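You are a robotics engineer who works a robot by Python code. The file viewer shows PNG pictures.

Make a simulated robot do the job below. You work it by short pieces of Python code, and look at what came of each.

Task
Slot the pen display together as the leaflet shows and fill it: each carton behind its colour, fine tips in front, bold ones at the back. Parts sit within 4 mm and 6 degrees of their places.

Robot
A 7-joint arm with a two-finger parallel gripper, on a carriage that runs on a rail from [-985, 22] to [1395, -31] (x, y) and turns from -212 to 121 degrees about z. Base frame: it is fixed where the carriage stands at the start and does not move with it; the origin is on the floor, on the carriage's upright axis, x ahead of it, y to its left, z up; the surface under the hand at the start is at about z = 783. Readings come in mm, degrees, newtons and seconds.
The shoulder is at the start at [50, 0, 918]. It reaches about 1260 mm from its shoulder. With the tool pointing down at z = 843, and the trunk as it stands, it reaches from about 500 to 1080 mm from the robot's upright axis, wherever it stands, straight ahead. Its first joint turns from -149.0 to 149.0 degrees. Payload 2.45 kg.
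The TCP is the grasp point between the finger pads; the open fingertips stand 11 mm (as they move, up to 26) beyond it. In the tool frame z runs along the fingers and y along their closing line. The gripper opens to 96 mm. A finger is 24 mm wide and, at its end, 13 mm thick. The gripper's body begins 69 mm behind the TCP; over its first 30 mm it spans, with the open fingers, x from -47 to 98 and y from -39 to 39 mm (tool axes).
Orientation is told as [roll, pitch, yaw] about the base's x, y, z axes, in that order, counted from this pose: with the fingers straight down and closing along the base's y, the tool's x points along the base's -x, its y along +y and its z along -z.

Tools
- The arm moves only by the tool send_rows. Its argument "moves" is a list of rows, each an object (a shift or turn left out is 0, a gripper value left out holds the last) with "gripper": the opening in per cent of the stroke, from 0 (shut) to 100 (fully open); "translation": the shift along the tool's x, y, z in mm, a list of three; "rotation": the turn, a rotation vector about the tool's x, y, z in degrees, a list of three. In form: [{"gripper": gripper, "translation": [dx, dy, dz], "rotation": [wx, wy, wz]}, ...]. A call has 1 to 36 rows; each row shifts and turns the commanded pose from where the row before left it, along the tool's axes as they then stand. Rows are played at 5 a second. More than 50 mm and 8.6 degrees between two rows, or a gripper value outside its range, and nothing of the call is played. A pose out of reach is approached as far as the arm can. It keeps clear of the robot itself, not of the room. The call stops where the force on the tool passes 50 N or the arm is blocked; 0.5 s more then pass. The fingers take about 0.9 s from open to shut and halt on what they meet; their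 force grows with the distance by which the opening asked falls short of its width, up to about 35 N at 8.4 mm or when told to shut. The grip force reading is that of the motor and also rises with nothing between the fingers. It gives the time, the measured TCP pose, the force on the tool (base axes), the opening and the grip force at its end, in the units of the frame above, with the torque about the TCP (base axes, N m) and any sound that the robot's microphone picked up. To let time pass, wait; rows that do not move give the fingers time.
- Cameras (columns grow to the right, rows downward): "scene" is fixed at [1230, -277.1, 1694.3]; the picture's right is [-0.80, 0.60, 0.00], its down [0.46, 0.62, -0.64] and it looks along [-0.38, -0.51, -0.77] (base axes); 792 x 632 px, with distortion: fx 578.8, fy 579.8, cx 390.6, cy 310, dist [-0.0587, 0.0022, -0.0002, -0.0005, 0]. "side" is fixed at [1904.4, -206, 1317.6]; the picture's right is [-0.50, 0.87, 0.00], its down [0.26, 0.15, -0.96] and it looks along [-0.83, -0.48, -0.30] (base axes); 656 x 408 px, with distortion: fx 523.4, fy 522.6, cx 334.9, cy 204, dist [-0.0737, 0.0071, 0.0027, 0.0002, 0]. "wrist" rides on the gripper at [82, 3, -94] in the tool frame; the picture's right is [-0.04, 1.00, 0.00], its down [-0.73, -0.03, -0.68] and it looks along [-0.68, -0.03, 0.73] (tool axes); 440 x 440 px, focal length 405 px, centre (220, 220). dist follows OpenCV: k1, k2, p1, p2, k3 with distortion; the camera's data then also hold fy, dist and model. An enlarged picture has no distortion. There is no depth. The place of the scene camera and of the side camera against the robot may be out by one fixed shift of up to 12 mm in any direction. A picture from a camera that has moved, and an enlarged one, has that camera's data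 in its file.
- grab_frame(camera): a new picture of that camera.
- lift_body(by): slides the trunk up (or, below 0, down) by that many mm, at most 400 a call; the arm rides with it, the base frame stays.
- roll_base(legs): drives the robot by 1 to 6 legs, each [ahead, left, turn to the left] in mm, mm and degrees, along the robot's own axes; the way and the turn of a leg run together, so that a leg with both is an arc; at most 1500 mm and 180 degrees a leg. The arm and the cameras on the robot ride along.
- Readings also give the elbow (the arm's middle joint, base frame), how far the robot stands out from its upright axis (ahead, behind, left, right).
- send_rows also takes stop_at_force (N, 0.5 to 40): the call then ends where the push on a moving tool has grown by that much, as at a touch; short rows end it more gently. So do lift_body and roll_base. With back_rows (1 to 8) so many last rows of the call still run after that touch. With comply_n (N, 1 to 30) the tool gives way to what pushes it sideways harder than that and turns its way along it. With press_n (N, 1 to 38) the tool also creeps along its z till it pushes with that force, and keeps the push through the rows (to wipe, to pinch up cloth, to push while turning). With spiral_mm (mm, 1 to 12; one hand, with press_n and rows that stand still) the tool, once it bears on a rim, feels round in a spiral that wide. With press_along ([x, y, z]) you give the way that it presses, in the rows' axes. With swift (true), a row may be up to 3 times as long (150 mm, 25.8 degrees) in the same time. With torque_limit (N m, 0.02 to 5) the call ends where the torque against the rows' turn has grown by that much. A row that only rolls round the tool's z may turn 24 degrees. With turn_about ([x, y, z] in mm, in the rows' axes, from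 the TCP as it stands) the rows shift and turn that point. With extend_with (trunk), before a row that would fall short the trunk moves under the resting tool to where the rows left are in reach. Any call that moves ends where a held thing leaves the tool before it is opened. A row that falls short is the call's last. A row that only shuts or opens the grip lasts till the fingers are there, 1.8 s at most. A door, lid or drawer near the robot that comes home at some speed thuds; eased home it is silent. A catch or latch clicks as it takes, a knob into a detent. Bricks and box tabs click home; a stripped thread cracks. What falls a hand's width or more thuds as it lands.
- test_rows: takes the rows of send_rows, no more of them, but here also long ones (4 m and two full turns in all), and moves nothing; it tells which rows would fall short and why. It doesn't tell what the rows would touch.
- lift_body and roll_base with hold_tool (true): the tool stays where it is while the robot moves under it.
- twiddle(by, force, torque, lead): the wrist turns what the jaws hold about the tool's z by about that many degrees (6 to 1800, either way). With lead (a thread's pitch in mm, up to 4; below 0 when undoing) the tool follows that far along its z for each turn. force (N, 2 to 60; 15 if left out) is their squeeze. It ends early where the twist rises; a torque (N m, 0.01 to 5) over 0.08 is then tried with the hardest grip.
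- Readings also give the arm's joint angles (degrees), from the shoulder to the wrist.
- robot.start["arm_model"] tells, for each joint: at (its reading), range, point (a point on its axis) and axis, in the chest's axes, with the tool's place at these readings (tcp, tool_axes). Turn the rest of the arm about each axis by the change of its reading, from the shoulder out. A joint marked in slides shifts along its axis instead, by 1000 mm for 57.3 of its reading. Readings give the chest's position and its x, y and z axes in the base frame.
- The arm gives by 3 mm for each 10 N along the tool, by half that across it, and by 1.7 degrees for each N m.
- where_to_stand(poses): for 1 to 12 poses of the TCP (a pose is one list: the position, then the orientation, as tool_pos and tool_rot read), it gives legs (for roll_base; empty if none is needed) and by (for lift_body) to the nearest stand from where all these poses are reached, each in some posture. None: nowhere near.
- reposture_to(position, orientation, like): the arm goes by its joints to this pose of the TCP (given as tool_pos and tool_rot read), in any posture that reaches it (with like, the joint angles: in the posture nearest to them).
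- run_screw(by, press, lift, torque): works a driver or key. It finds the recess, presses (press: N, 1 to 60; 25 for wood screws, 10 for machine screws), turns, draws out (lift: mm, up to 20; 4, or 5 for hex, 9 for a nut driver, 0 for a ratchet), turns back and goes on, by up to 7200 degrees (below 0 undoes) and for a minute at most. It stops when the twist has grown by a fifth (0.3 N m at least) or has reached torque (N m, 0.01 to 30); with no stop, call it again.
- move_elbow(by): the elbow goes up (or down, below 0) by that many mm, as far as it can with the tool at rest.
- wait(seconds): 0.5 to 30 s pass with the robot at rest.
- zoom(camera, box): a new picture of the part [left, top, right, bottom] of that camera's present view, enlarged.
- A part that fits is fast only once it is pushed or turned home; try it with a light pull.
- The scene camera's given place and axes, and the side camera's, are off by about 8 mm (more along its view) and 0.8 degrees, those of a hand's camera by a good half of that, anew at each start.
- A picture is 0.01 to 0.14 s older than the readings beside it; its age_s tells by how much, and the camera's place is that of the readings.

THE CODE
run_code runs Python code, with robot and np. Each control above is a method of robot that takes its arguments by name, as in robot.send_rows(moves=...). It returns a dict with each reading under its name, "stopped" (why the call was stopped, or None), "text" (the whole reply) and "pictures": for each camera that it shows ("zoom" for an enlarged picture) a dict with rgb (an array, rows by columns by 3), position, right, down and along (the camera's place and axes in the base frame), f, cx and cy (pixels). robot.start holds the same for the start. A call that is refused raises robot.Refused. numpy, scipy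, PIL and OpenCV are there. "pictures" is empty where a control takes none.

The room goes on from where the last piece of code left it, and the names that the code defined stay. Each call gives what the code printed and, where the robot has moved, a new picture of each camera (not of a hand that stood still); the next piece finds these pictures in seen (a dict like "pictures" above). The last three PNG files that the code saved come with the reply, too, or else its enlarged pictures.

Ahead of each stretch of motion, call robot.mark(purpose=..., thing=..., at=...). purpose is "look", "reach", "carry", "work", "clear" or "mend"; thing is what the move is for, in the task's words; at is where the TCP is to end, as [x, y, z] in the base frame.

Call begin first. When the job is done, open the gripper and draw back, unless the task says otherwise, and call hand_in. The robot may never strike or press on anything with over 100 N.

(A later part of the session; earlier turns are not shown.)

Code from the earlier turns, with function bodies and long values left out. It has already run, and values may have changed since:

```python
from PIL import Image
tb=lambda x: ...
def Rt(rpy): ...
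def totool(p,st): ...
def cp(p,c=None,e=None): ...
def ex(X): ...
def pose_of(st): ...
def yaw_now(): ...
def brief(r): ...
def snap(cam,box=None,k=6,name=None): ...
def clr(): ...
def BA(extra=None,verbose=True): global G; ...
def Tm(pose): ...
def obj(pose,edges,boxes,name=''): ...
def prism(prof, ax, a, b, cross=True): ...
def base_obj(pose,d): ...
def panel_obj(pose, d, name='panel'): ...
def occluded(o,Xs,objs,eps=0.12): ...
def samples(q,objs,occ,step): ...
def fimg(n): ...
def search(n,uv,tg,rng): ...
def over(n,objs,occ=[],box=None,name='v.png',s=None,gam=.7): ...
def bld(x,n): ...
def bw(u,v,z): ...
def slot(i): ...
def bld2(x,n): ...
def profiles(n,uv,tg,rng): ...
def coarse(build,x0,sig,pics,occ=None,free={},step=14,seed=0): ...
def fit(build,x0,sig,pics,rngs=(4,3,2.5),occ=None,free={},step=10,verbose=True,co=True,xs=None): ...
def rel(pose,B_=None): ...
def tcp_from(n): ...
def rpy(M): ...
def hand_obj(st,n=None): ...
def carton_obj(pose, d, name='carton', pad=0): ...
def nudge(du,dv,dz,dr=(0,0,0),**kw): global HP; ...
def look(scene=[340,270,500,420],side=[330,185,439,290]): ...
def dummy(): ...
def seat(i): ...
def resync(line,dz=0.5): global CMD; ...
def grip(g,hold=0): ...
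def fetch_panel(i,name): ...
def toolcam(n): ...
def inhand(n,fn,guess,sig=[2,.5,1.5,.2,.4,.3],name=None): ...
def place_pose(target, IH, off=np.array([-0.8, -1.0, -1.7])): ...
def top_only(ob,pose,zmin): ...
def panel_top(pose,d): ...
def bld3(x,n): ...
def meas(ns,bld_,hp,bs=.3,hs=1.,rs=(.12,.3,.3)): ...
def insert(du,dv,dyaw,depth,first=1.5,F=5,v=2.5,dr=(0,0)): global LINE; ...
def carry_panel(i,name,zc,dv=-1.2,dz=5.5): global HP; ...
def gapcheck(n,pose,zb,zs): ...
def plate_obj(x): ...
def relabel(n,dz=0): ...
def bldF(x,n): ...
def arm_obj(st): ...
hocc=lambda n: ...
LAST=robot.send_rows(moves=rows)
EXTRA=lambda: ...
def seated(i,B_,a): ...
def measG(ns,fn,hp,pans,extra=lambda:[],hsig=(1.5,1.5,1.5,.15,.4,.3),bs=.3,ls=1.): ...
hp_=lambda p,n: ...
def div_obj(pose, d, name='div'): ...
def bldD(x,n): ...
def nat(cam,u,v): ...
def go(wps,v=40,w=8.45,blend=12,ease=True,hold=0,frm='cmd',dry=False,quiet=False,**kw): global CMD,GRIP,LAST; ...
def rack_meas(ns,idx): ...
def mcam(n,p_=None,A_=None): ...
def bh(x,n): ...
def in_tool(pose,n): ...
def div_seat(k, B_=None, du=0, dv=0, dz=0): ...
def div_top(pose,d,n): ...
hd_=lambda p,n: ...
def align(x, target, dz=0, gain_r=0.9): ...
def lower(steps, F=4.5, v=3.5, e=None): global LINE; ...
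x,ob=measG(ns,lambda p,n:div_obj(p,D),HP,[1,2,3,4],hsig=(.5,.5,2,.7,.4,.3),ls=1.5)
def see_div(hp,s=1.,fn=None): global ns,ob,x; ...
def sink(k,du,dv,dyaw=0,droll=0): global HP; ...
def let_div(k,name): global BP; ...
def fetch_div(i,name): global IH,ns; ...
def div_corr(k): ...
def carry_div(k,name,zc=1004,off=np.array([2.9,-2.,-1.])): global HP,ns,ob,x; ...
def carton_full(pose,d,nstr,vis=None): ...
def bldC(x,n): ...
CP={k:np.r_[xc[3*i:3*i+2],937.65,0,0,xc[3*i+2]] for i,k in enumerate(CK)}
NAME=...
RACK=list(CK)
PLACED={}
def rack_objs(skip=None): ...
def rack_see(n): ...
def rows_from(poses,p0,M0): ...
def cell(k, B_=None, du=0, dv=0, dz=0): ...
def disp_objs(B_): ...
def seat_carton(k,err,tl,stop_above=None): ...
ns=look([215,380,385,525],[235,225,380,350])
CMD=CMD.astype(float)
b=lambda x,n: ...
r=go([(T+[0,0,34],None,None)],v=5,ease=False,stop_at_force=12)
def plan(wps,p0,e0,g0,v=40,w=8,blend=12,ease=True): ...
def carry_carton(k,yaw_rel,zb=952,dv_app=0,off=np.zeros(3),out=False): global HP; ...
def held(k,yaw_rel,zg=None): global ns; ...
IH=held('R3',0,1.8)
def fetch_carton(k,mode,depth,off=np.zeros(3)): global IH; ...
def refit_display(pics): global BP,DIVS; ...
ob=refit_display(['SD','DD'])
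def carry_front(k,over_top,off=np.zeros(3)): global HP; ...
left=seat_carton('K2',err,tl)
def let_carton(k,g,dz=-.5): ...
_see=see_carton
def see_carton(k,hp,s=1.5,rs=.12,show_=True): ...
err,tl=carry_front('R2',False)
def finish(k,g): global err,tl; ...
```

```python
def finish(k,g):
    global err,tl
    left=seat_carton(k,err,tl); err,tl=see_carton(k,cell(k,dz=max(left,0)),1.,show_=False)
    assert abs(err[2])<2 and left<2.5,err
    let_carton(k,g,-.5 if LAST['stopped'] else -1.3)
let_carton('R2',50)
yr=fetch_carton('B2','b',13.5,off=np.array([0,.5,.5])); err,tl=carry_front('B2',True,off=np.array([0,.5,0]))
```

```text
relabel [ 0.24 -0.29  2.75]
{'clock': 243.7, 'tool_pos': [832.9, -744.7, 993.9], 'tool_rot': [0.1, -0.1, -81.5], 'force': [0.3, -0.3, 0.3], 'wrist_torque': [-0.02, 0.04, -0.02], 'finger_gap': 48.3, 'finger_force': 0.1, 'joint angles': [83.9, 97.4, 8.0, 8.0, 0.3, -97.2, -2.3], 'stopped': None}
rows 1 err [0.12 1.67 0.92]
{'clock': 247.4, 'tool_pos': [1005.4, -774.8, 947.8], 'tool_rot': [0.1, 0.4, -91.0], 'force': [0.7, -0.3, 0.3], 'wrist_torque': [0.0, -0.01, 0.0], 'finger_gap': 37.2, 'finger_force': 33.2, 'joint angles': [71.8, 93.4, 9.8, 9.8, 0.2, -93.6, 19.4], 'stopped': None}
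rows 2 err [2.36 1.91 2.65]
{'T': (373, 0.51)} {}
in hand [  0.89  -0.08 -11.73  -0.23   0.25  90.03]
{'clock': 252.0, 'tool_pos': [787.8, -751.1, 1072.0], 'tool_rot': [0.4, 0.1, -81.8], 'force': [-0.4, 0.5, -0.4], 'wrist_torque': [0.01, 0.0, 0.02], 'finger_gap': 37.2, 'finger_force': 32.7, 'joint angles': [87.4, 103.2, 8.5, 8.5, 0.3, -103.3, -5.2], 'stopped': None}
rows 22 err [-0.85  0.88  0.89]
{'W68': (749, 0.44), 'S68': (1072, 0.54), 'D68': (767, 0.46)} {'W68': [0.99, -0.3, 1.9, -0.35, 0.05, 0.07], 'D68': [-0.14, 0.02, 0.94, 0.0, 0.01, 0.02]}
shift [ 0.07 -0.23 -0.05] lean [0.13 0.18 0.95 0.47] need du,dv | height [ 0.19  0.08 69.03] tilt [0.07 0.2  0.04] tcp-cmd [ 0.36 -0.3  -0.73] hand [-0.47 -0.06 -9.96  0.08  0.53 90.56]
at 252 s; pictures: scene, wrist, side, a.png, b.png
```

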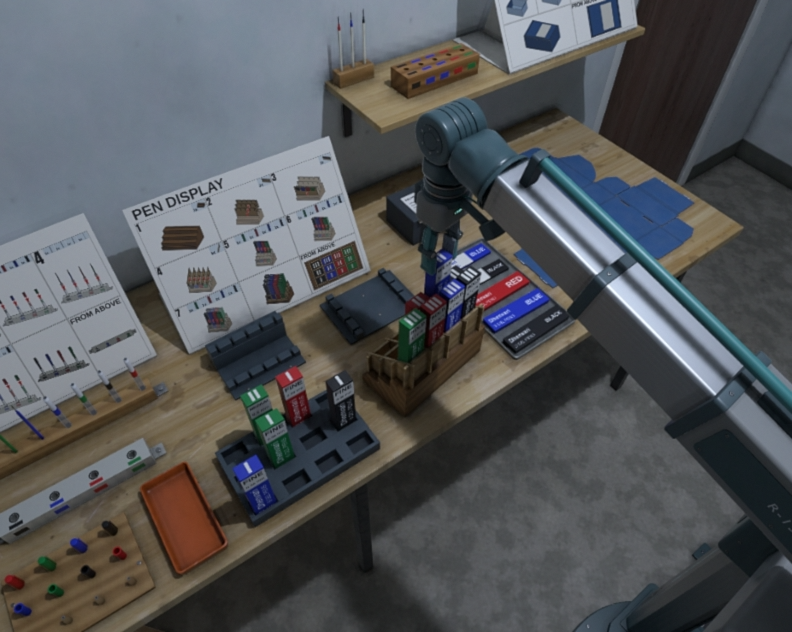

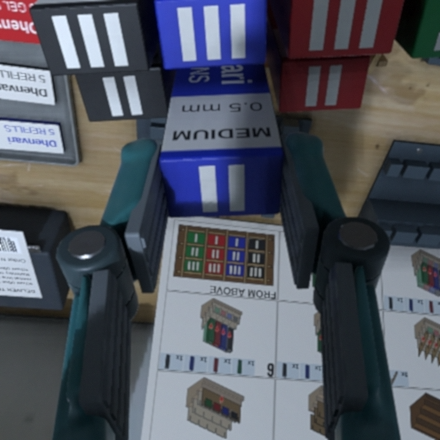

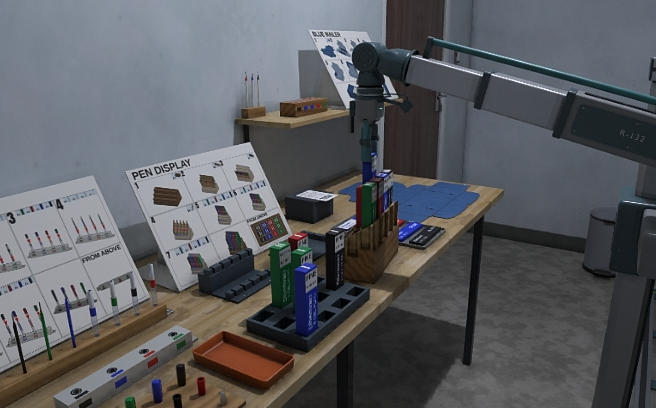

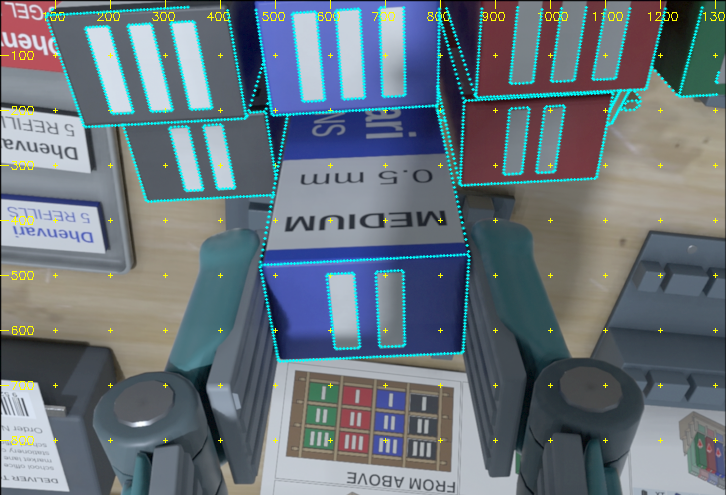

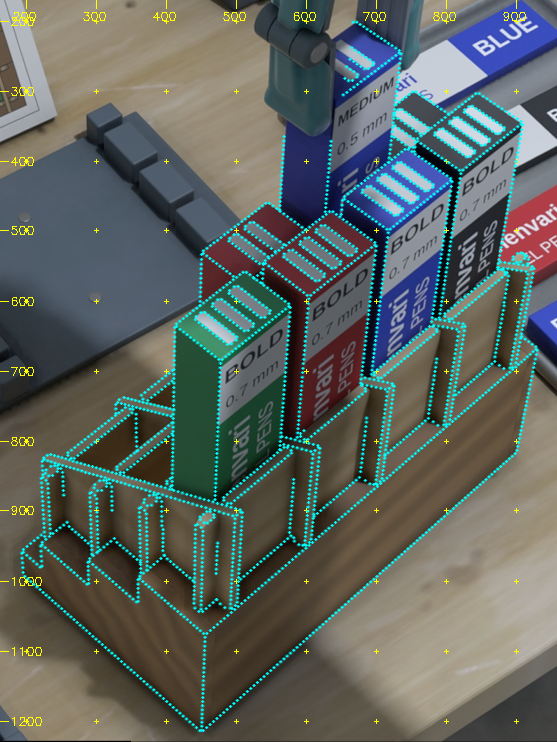

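```python
def finish_between(k,g=47):
    global err,tl
    d=21.5+in_tool(x[3:9],ns[0])[2]; left=seat_carton(k,err,tl,stop_above=d+1.2)
    assert left<d+4,left
    robot.mark(purpose='clear',thing=NAME[k],at=(CMD[:3]+[0,0,28]).round(1).tolist()); grip(g,1)
    err,tl=see_carton(k,cell(k,dv=-.5),1.2,show_=False); assert abs(err[2])<2,err
    PLACED[k]=np.r_[x[3:5],cell(k)[2],0,0,x[8]]; relabel(ns[0],-.3)
finish_between('B2'); over(ns[1],ob,hocc(ns[1])+rack_objs(),name='b.png',s=.7)
```

```text
{'clock': 254.9, 'tool_pos': [789.8, -750.2, 1015.9], 'tool_rot': [0.4, 0.1, -81.8], 'force': [0.9, 0.3, -1.7], 'wrist_torque': [0.02, 0.02, 0.01], 'finger_gap': 37.2, 'finger_force': 33.5, 'joint angles': [87.3, 99.1, 8.2, 8.2, 0.3, -99.2, -5.2], 'stopped': None}
rows 12 err [0.93 1.99 1.08]
went down 56.1
left 12.9
{'clock': 255.6, 'tool_pos': [789.9, -750.2, 1015.8], 'tool_rot': [0.3, 0.1, -81.4], 'force': [0.1, -0.1, -0.2], 'wrist_torque': [0.04, 0.01, 0.02], 'finger_gap': 45.2, 'finger_force': 0.2, 'joint angles': [87.3, 99.1, 8.2, 8.2, 0.3, -99.2, -5.7], 'stopped': None}
rows 2 err [1.03 1.99 0.98]
{'W69': (706, 0.6), 'S69': (1009, 0.47), 'D69': (740, 0.47)} {'W69': [1.52, 0.69, 2.34, -0.15, 0.18, 0.07], 'D69': [-0.14, -0.0, 0.89, -0.0, 0.01, 0.02]}
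shift [ 0.05 -0.23 -0.05] lean [0.14 0.19 0.96 0.48] need du,dv | height [-1.39 -0.55  0.4 ] tilt [ 0.01 -0.01  0.31] tcp-cmd [0.85 0.29 0.84] hand [ -0.92   0.04 -23.87  -0.18   0.45  90.21]
relabel [0.85 0.29 0.84]
at 256 s; pictures: scene, wrist, side, _d.png, b.png
```

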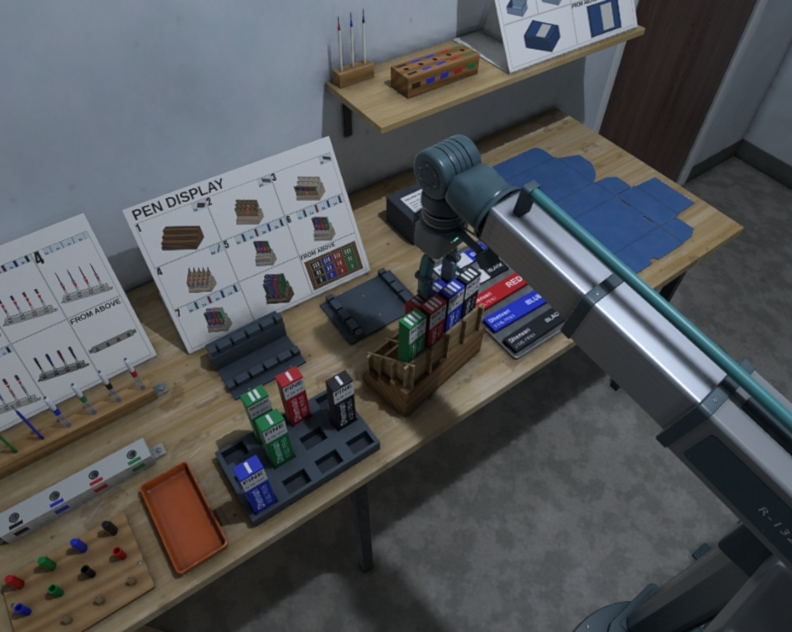

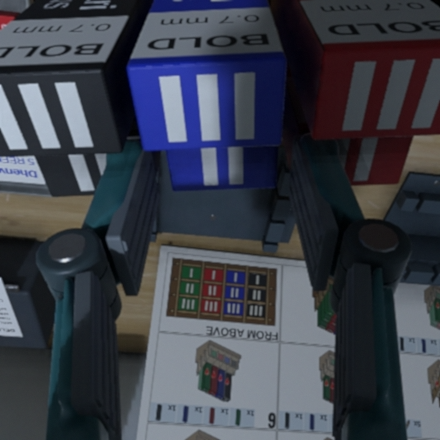

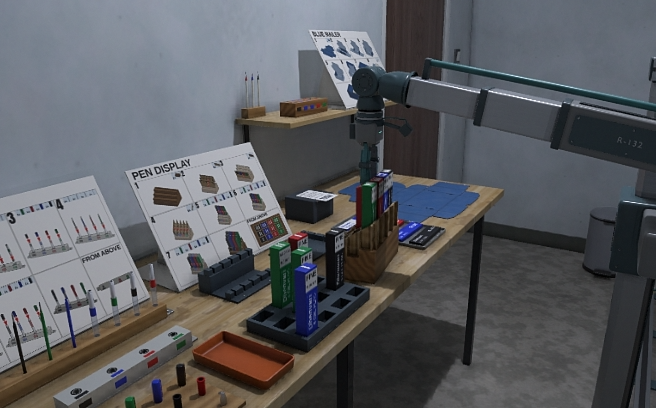

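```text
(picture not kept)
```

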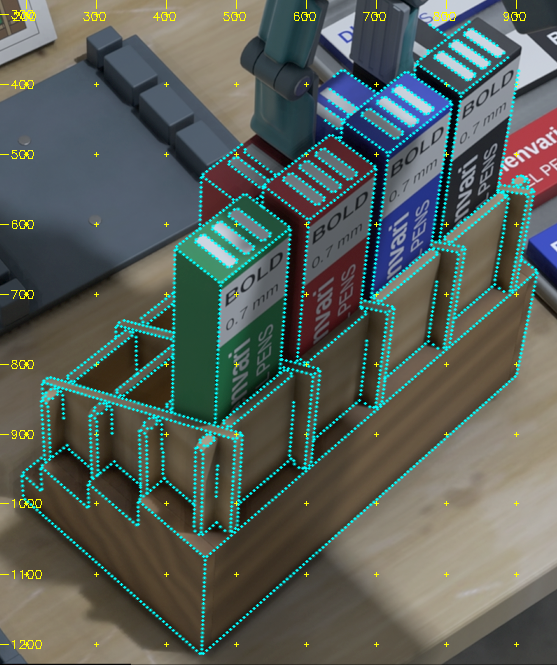

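```python
yr=fetch_carton('G2','b',14,off=np.array([0,.5,1.])); err,tl=carry_front('G2',False,off=np.array([0,.3,0]))
```

```text
{'clock': 259.9, 'tool_pos': [1127.5, -780.6, 945.9], 'tool_rot': [0.1, -0.1, -91.4], 'force': [0.7, 0.4, 0.1], 'wrist_torque': [-0.02, 0.0, 0.01], 'finger_gap': 37.2, 'finger_force': 34.4, 'joint angles': [64.0, 93.1, 11.2, 11.2, 0.0, -92.9, 27.7], 'stopped': None}
rows 2 err [ 1.72 -1.04  1.75]
{'T': (374, 0.47)} {}
in hand [ -0.18  -0.2  -10.87  -0.09  -0.28  90.27]
{'clock': 264.1, 'tool_pos': [875.1, -738.7, 1071.2], 'tool_rot': [0.1, 0.0, -81.9], 'force': [0.0, 0.0, -1.0], 'wrist_torque': [0.0, 0.02, 0.02], 'finger_gap': 37.2, 'finger_force': 34.9, 'joint angles': [80.5, 103.3, 8.4, 8.4, 0.1, -103.2, 1.6], 'stopped': None}
rows 20 err [-0.9   1.09  0.94]
{'W71': (604, 0.43), 'S71': (947, 0.47), 'D71': (784, 0.48)} {'W71': [-0.27, -0.8, 1.7, -0.83, 0.27, 0.04], 'D71': [-0.05, 0.04, 0.99, -0.0, 0.01, 0.01]}
shift [ 0.07 -0.22 -0.03] lean [0.09 0.13 0.91 0.43] need du,dv | height [ 0.97 -0.73 70.2 ] tilt [ 0.09 -0.17 -0.39] tcp-cmd [-1.51  0.32  0.81] hand [-1.28 -0.16 -9.47  0.65  0.04 89.96]
at 264 s; pictures: scene, wrist, side, a.png, b.png
```

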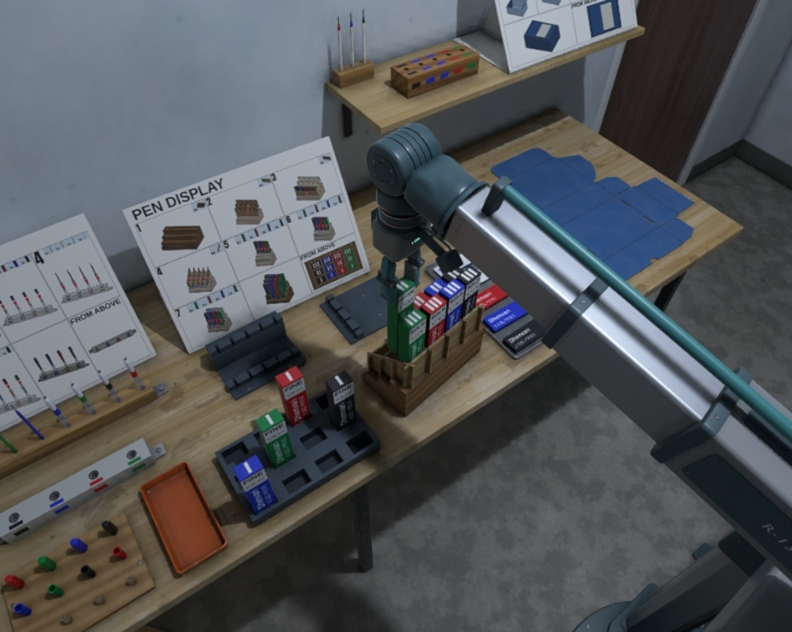

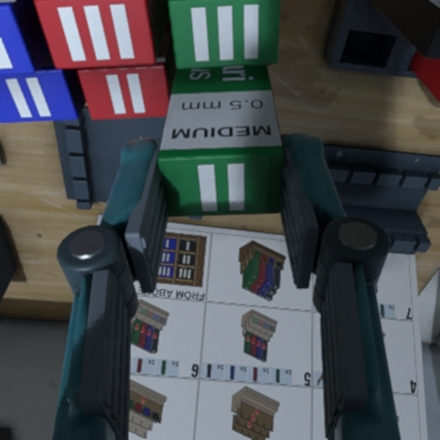

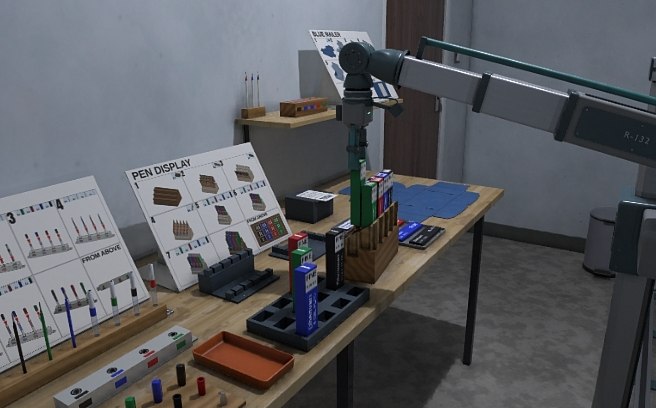

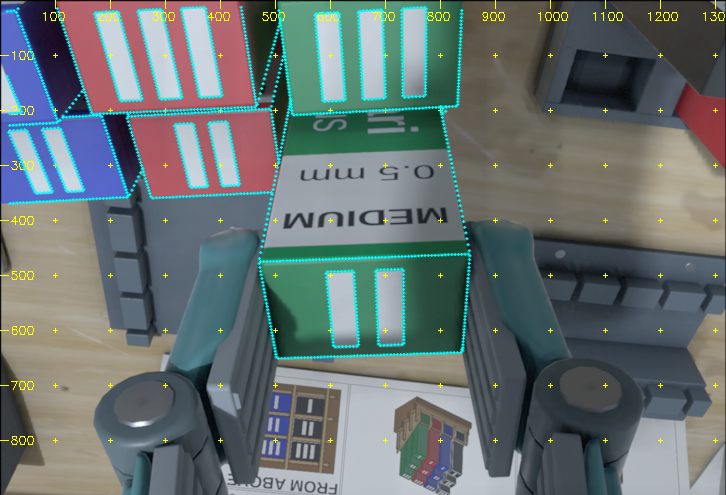

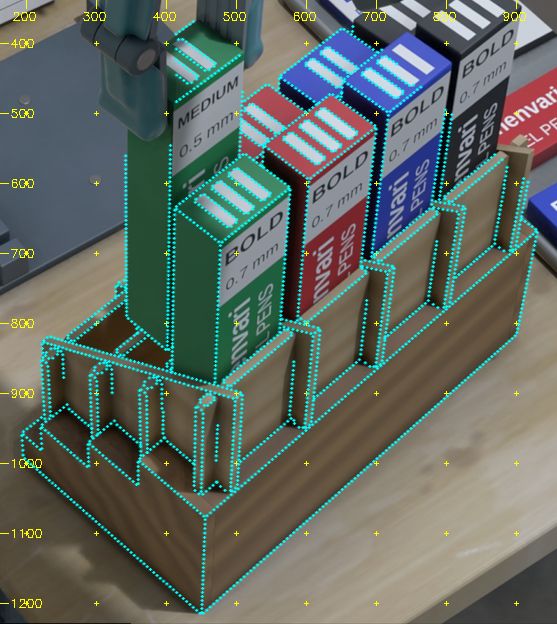

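```python
print(err, tl, CMD)
print(RACK.keys(), PLACED.keys() if hasattr(PLACED,'keys') else PLACED)
import inspect
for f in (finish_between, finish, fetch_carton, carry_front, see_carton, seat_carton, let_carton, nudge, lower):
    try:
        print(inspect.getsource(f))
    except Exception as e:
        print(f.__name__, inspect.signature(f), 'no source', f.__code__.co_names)
r=robot.grab_frame(camera='wrist')
from PIL import Image
Image.fromarray(r['pictures']['wrist']['rgb']).resize((880,880)).save('w.png')
```

```text
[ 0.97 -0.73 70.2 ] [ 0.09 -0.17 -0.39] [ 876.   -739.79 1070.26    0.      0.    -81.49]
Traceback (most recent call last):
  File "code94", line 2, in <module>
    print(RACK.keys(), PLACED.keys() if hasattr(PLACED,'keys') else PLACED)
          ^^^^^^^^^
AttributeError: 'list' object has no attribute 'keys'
at 264 s; pictures: none, as the robot has not moved
```

```python
print(RACK, PLACED)
import inspect
r=robot.grab_frame(camera='wrist')
from PIL import Image
Image.fromarray(r['pictures']['wrist']['rgb']).resize((880,880)).save('w.png')
```

```text
['R1', 'G1', 'K1', 'B1'] {'K3': array([ 740.13, -728.8 , 1011.36,    0.  ,    0.  ,    8.35]), 'B3': array([ 782.87, -721.74, 1011.45,    0.  ,    0.  ,    8.7 ]), 'R3': array([ 828.05, -713.35, 1011.92,    0.  ,    0.  ,    8.01]), 'G3': array([ 872.78, -709.31, 1011.38,    0.  ,    0.  ,    8.62]), 'K2': array([ 745.94, -758.06,  991.39,    0.  ,    0.  ,    8.51]), 'R2': array([ 832.63, -745.6 ,  991.39,    0.  ,    0.  ,    8.51]), 'B2': array([ 789.4 , -751.48,  991.39,    0.  ,    0.  ,    8.78])}
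at 264 s; pictures: w.png
```

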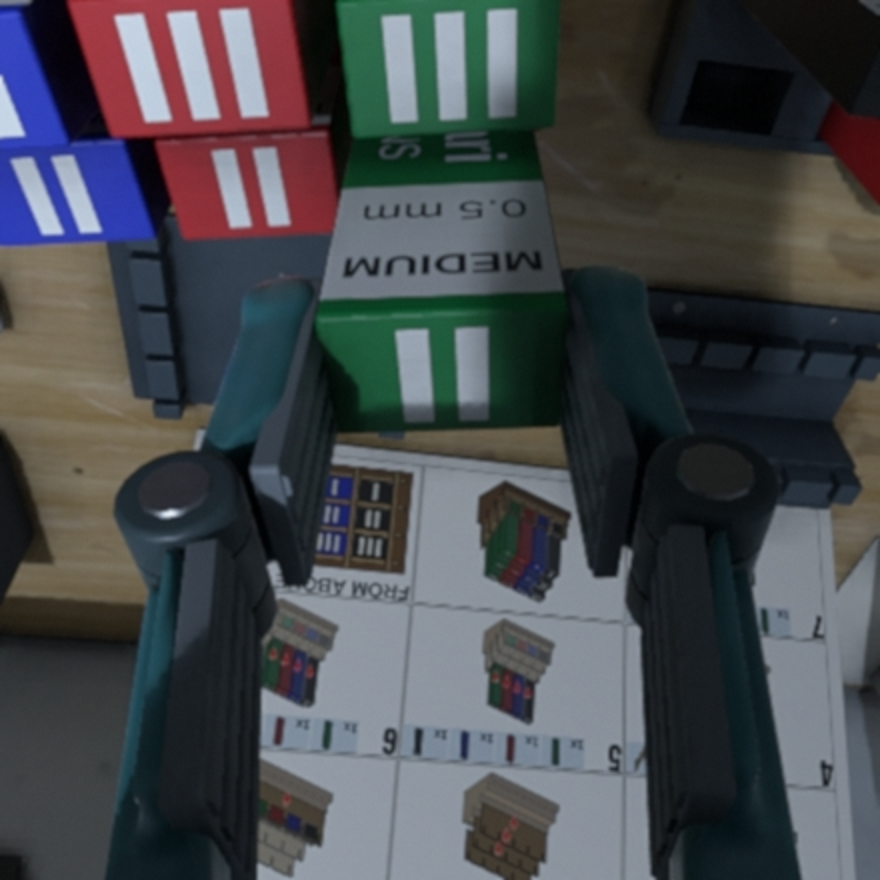

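```python
err[0]-=0.4
finish_between('G2')
print(err,tl)
snap('scene',[350,255,500,420],6,'SD')
```

```text
{'clock': 267.0, 'tool_pos': [877.0, -740.8, 1016.4], 'tool_rot': [0.2, -0.1, -81.4], 'force': [0.2, -0.1, 2.0], 'wrist_torque': [-0.02, 0.01, 0.02], 'finger_gap': 37.2, 'finger_force': 34.5, 'joint angles': [80.4, 99.0, 8.1, 8.1, 0.1, -98.9, 1.2], 'stopped': None}
rows 12 err [ 0.28 -0.08  3.11]
went down 54.8
left 15.4
{'clock': 267.8, 'tool_pos': [876.7, -739.3, 1014.8], 'tool_rot': [-0.2, -0.1, -81.4], 'force': [0.1, 0.6, 0.3], 'wrist_torque': [0.01, 0.0, -0.01], 'finger_gap': 45.1, 'finger_force': 0.7, 'joint angles': [80.3, 98.9, 8.1, 8.1, -0.1, -98.8, 1.2], 'stopped': None}
rows 2 err [-0.02  1.42  1.51]
{'W72': (520, 0.54), 'S72': (704, 0.48), 'D72': (711, 0.45)} {'W72': [1.23, -0.48, 1.41, -0.55, 0.13, 0.05], 'D72': [-0.01, 0.02, 1.05, 0.0, 0.01, 0.0]}
shift [ 0.04 -0.23 -0.02] lean [0.11 0.16 0.93 0.45] need du,dv | height [-0.95  0.36  0.14] tilt [-0.04 -0.06 -1.23] tcp-cmd [-0.17 -0.44  0.55] hand [ -2.58   0.32 -22.3    0.4   -0.08  88.67]
relabel [-0.17 -0.44  0.55]
[-0.95  0.36  0.14] [-0.04 -0.06 -1.23]
at 268 s; pictures: scene, wrist, side, _d.png
```

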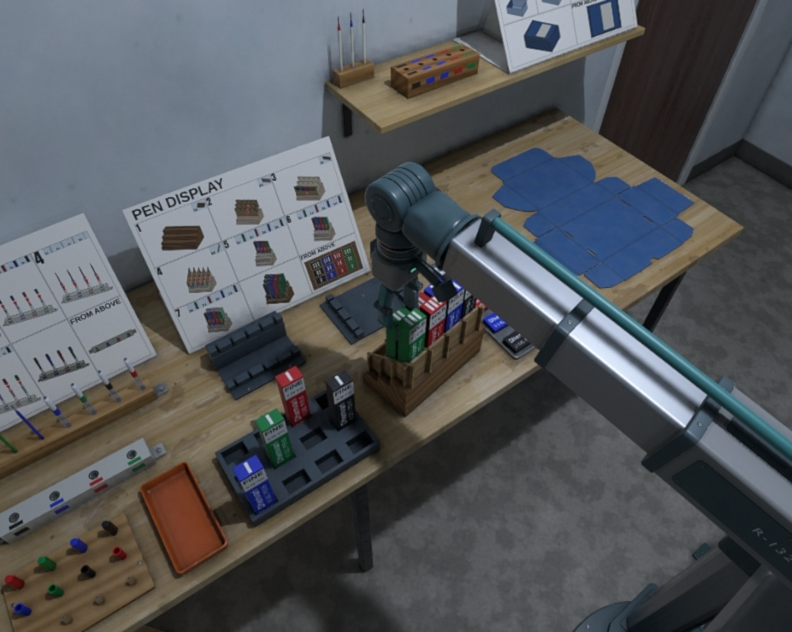

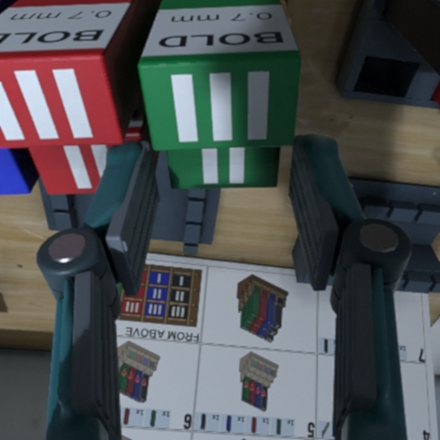

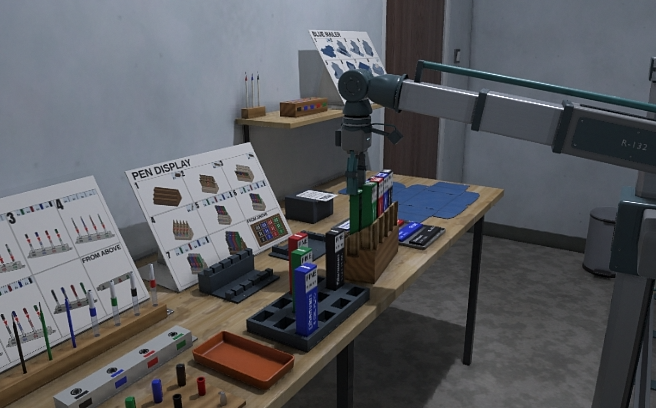

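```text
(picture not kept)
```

```python
print({k:np.round(CP[k],1) for k in RACK})
yr=fetch_carton('K1','b',22,off=np.array([0,.5,.5]))
print(IH)
err,tl=carry_front('K1',False,off=np.array([0,.3,0]))
```

```text
{'R1': array([1064.5, -777.6,  937.6,    0. ,    0. ,   -1.3]), 'G1': array([1127.1, -727.5,  937.6,    0. ,    0. ,   -1.3]), 'K1': array([1004.3, -724.6,  937.6,    0. ,    0. ,   -2.1]), 'B1': array([1189.5, -677.4,  937.6,    0. ,    0. ,   -0.7])}
{'clock': 271.2, 'tool_pos': [1006.3, -722.6, 937.7], 'tool_rot': [0.1, 0.0, -92.1], 'force': [-0.5, -0.1, 0.2], 'wrist_torque': [0.0, 0.01, -0.01], 'finger_gap': 37.2, 'finger_force': 34.6, 'joint angles': [70.4, 93.0, 8.4, 8.3, 0.1, -92.9, 21.9], 'stopped': None}
rows 2 err [2.05 2.49 1.05]
{'T': (362, 0.29)} {}
in hand [ 2.1  -0.15 -2.95 -0.18 -0.05 90.33]
[ 2.1  -0.15 -2.95  0.    0.   90.33]
{'clock': 275.8, 'tool_pos': [747.5, -786.3, 1043.9], 'tool_rot': [0.2, 0.0, -81.8], 'force': [-0.6, 0.7, 0.0], 'wrist_torque': [-0.02, -0.03, -0.01], 'finger_gap': 37.2, 'finger_force': 35.1, 'joint angles': [90.6, 100.6, 9.3, 9.3, 0.2, -100.7, -8.6], 'stopped': None}
rows 22 err [-1.98  0.76  1.25]
{'W74': (397, 0.45), 'S74': (1130, 0.42), 'D74': (846, 0.43)} {'W74': [1.93, 0.1, 0.99, -0.47, -0.14, 0.14], 'D74': [-0.05, 0.0, 1.23, -0.0, 0.01, 0.02]}
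shift [ 0.08 -0.21 -0.03] lean [0.12 0.16 0.94 0.46] need du,dv | height [ 2.64  0.81 68.86] tilt [ 0.01 -0.15 -0.14] tcp-cmd [-2.93 -0.44  0.54] hand [ 1.81 -0.16 -2.63  0.14 -0.01 90.47]
at 276 s; pictures: scene, wrist, side, a.png, b.png
```

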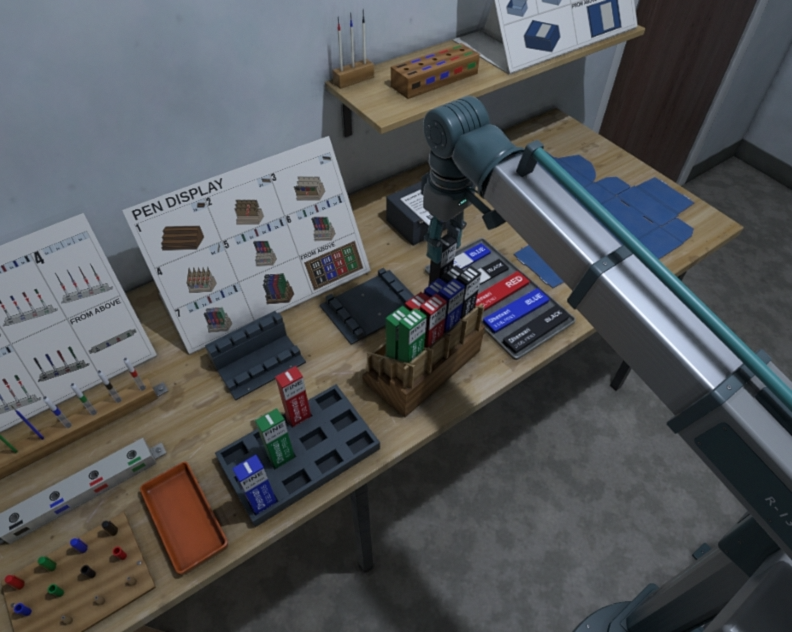

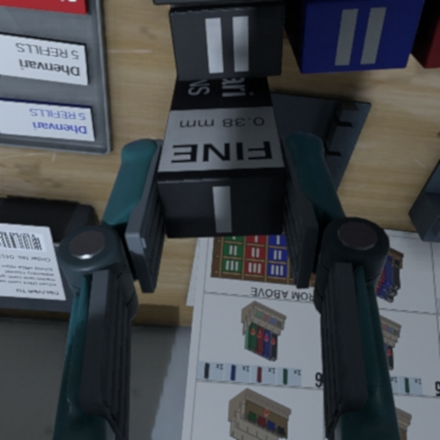

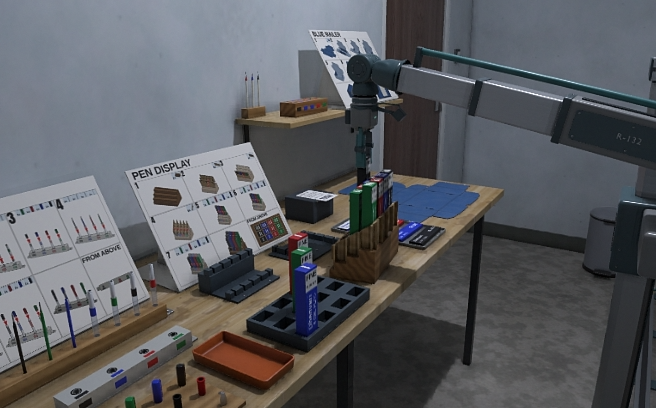

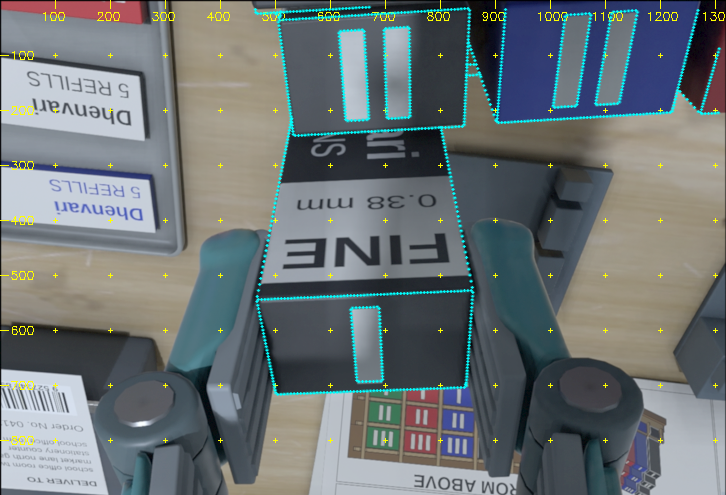

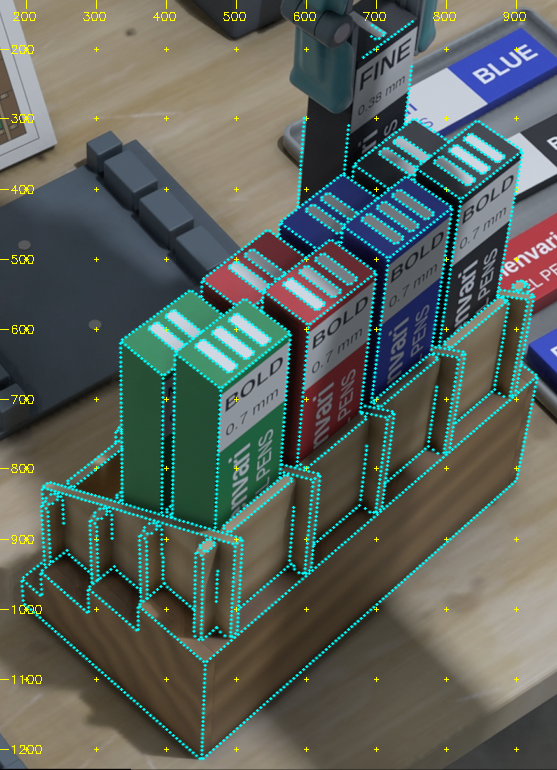

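```python
err[1]+=0.4; err[0]-=0.2
finish('K1',50)
print(err,tl)
dummy()
```

```text
{'clock': 279.9, 'tool_pos': [750.2, -783.6, 973.9], 'tool_rot': [0.1, 0.0, -81.2], 'force': [-1.3, -1.0, 0.8], 'wrist_torque': [-0.08, 0.11, -0.03], 'finger_gap': 37.2, 'finger_force': 34.5, 'joint angles': [90.3, 95.5, 8.9, 8.9, 0.1, -95.5, -8.8], 'stopped': "stopped in row 16: the force on the tool changed by as much as was asked; the commanded pose now lies on the row's line, as far along as the tool got"}
rows 16 err [-1.52  1.98  2.61]
went down 70.0
left -1.1
{'W75': (492, 0.46), 'S75': (1100, 0.43), 'D75': (833, 0.41)} {'W75': [2.63, 1.12, 2.03, -0.08, -0.24, -0.06], 'D75': [-0.01, -0.01, 1.39, -0.0, 0.01, 0.02]}
shift [ 0.05 -0.21 -0.04] lean [-0.14 -0.1   0.68  0.2 ] need du,dv | height [ 0.13 -0.98 -1.68] tilt [0.   0.02 0.41] tcp-cmd [-1.41  0.15 -0.26] hand [ 1.49 -1.26 -2.37 -0.27 -0.22 90.39]
relabel [-1.41  0.15 -0.26]
{'clock': 280.4, 'tool_pos': [750.3, -783.5, 973.8], 'tool_rot': [0.0, 0.0, -81.2], 'force': [-0.8, 0.1, 0.1], 'wrist_torque': [0.0, -0.02, 0.01], 'finger_gap': 48.3, 'finger_force': 0.3, 'joint angles': [90.3, 95.5, 8.9, 8.9, 0.0, -95.4, -8.8], 'stopped': None}
rows 1 err [-0.01  1.94  1.9 ]
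[ 0.13 -0.98 -1.68] [0.   0.02 0.41]
at 280 s; pictures: scene, wrist, side, _d.png
```

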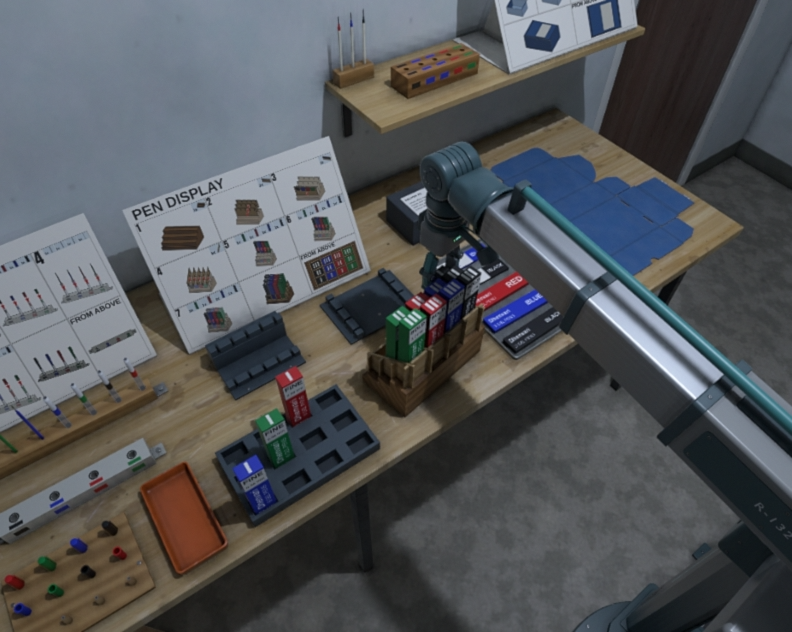

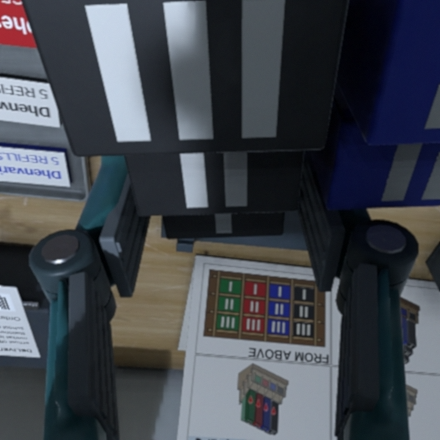

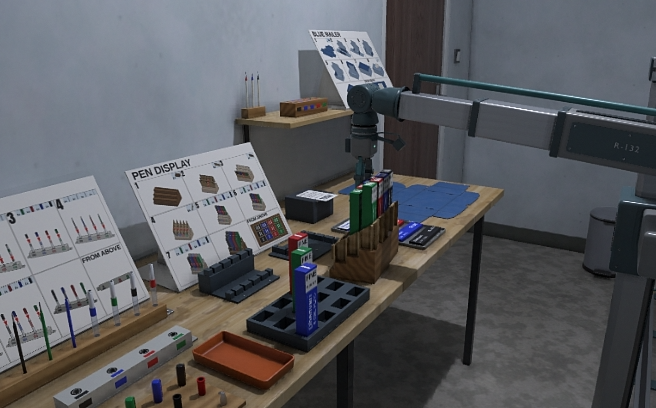

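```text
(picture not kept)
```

```python
yr=fetch_carton('R1','b',22,off=np.array([0,.5,.5]))
print(IH)
err,tl=carry_front('R1',False,off=np.array([0,.3,0]))
```

```text
{'clock': 285.0, 'tool_pos': [1068.9, -776.1, 939.0], 'tool_rot': [0.2, 0.2, -91.3], 'force': [-0.1, -0.3, 0.6], 'wrist_torque': [0.02, -0.03, 0.0], 'finger_gap': 37.3, 'finger_force': 35.1, 'joint angles': [67.6, 92.7, 10.5, 10.4, 0.3, -92.9, 23.9], 'stopped': None}
rows 2 err [4.4  2.04 2.35]
{'T': (360, 0.35)} {}
in hand [ 2.15  0.17 -3.51 -0.22  0.99 90.26]
[ 2.15  0.17 -3.51  0.    0.   90.26]
{'clock': 289.3, 'tool_pos': [837.2, -773.6, 1046.4], 'tool_rot': [0.0, 0.2, -81.6], 'force': [-0.3, 0.5, -0.5], 'wrist_torque': [-0.01, 0.01, -0.01], 'finger_gap': 37.3, 'finger_force': 35.2, 'joint angles': [83.8, 100.9, 9.1, 9.1, 0.0, -101.0, -1.8], 'stopped': None}
rows 20 err [0.97 0.42 3.18]
{'W77': (594, 0.4), 'S77': (1082, 0.4), 'D77': (869, 0.45)} {'W77': [-0.07, -0.72, 2.07, -0.64, 0.22, 0.17], 'D77': [0.02, 0.14, 1.31, 0.0, 0.0, 0.01]}
shift [ 0.1  -0.22 -0.06] lean [-0.18 -0.13  0.64  0.16] need du,dv | height [ 0.09 -0.83 70.69] tilt [0.25 0.04 0.71] tcp-cmd [-0.02 -0.15  1.11] hand [ 0.78  0.24 -1.94  0.46  0.27 90.93]
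at 289 s; pictures: scene, wrist, side, a.png, b.png
```

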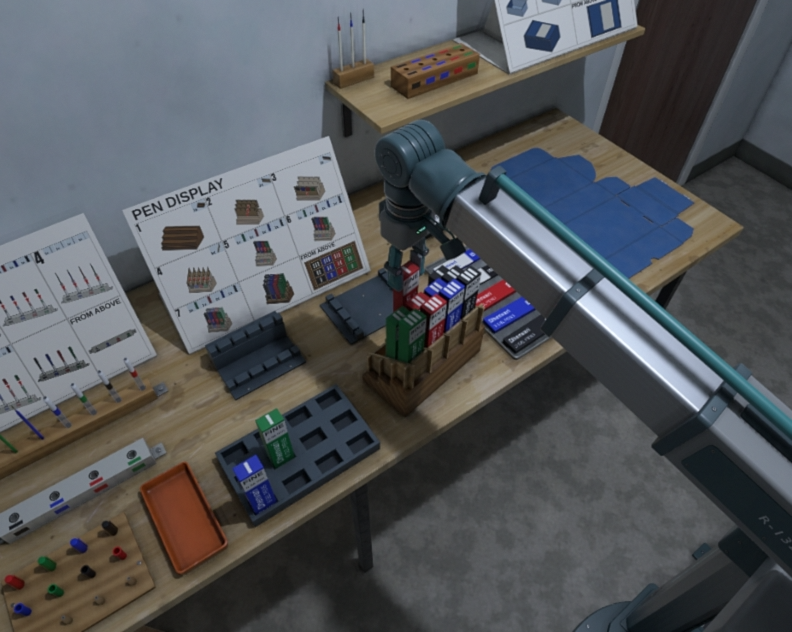

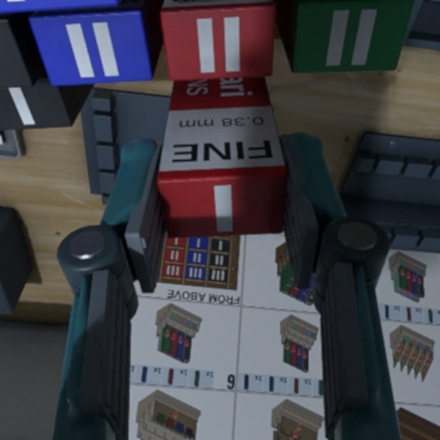

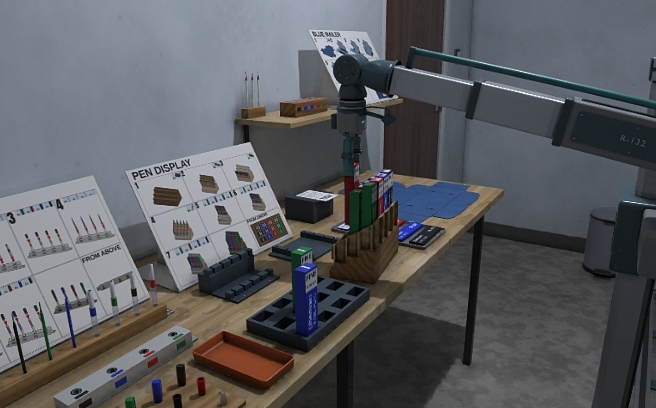

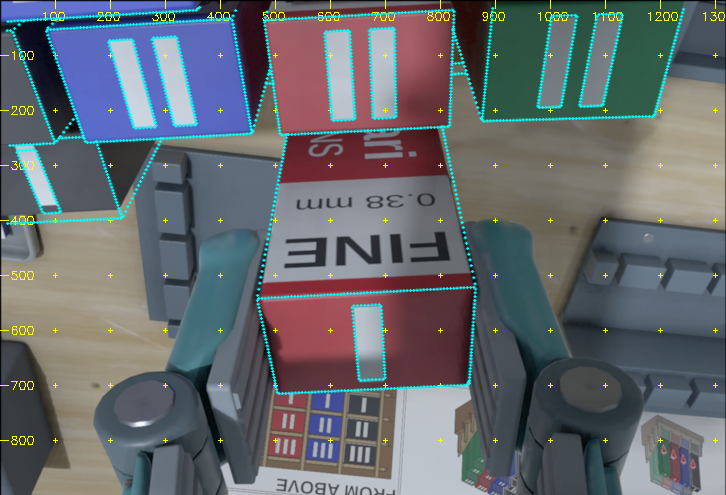

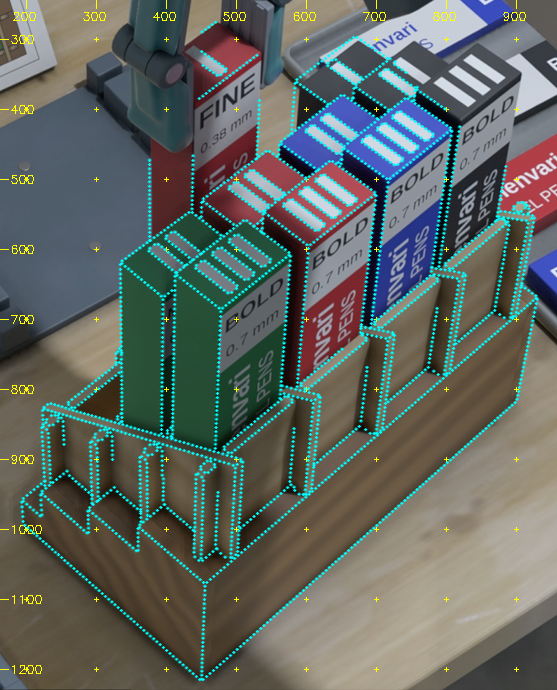

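```python
err[1]+=0.2
left=seat_carton('R1',err,tl); err,tl=see_carton('R1',cell('R1',dz=max(left,0)),1.,show_=False)
assert abs(err[2])<2.5 and left<2.5,err
let_carton('R1',50,-.5 if LAST['stopped'] else -1.3)
print(err,tl)
dummy()
```

```text
{'clock': 293.4, 'tool_pos': [837.3, -773.6, 973.7], 'tool_rot': [0.0, 0.2, -81.6], 'force': [0.3, 1.1, -0.2], 'wrist_torque': [0.02, -0.01, -0.01], 'finger_gap': 37.3, 'finger_force': 34.6, 'joint angles': [83.8, 95.6, 8.8, 8.8, 0.0, -95.7, -1.8], 'stopped': "stopped in row 16: the force on the tool changed by as much as was asked; the commanded pose now lies on the row's line, as far along as the tool got"}
rows 16 err [0.89 0.94 3.67]
went down 72.7
left -2.0
{'W78': (656, 0.49), 'S78': (839, 0.45), 'D78': (832, 0.42)} {'W78': [1.48, 1.0, 1.11, 0.11, -0.3, -0.2], 'D78': [0.02, 0.14, 1.42, 0.0, 0.0, 0.01]}
shift [ 0.11 -0.23 -0.07] lean [-0.16 -0.12  0.66  0.17] need du,dv | height [ 0.02  0.09 -0.39] tilt [0.01 0.04 0.83] tcp-cmd [ 0.07 -0.2   2.7 ] hand [ 0.51  0.17 -1.89 -0.54 -0.33 91.21]
relabel [ 0.07 -0.2   2.7 ]
{'clock': 293.9, 'tool_pos': [837.3, -773.6, 973.7], 'tool_rot': [0.0, 0.2, -82.2], 'force': [0.6, 0.1, -0.2], 'wrist_torque': [0.0, 0.05, -0.02], 'finger_gap': 48.6, 'finger_force': 0.3, 'joint angles': [83.8, 95.6, 8.8, 8.8, 0.0, -95.7, -1.3], 'stopped': None}
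rows 1 err [0.83 1.13 0.98]
[ 0.02  0.09 -0.39] [0.01 0.04 0.83]
at 294 s; pictures: scene, wrist, side, _d.png
```

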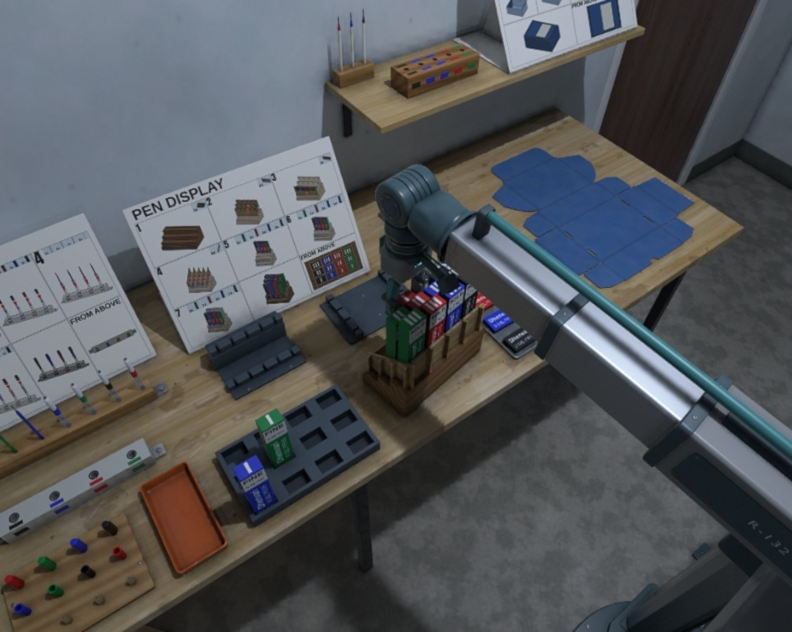

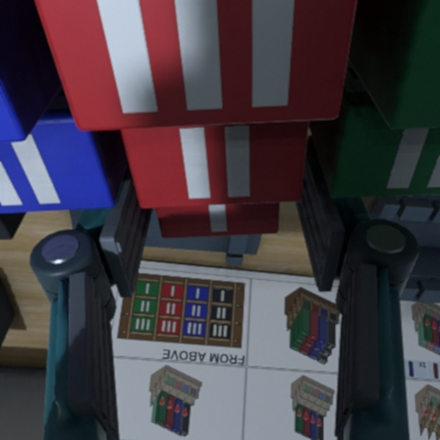

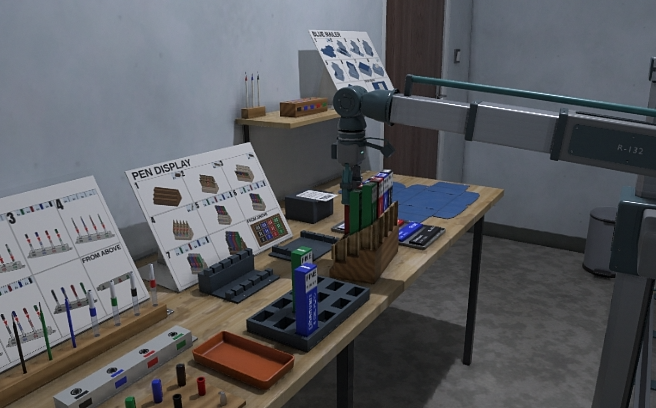

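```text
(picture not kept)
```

```python
yr=fetch_carton('B1','b',14,off=np.array([0,.5,1.]))
print(IH)
err,tl=carry_front('B1',True,off=np.array([0,.3,0]))
```

```text
{'clock': 298.7, 'tool_pos': [1192.8, -674.1, 945.3], 'tool_rot': [0.2, 0.2, -90.7], 'force': [0.9, 0.1, 0.2], 'wrist_torque': [0.04, 0.02, 0.0], 'finger_gap': 37.5, 'finger_force': 34.5, 'joint angles': [56.4, 93.3, 9.6, 9.6, 0.2, -93.3, 34.4], 'stopped': None}
rows 2 err [3.28 3.78 1.15]
{'T': (349, 0.29)} {}
in hand [ 2.16 -0.12 -9.89 -0.28  0.06 89.76]
[ 2.16 -0.12 -9.89  0.    0.   89.76]
{'clock': 304.3, 'tool_pos': [793.4, -779.3, 1051.9], 'tool_rot': [0.2, -0.3, -81.6], 'force': [0.0, 0.6, -0.1], 'wrist_torque': [-0.02, -0.01, -0.01], 'finger_gap': 37.2, 'finger_force': 34.8, 'joint angles': [87.1, 101.2, 9.1, 9.1, 0.2, -101.1, -5.4], 'stopped': None}
rows 27 err [0.42 1.18 2.3 ]
{'W80': (601, 0.54), 'S80': (1178, 0.43), 'D80': (866, 0.44)} {'W80': [1.26, -0.68, 1.46, -0.48, 0.26, 0.07], 'D80': [-0.03, 0.08, 1.32, 0.0, 0.01, 0.01]}
shift [ 0.07 -0.22 -0.07] lean [-0.17 -0.12  0.65  0.17] need du,dv | height [ 0.28  0.58 69.41] tilt [ 0.07  0.03 -0.53] tcp-cmd [-0.21 -0.38  0.45] hand [ 1.41 -0.11 -8.94  0.42  0.33 89.47]
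at 304 s; pictures: scene, wrist, side, a.png, b.png
```

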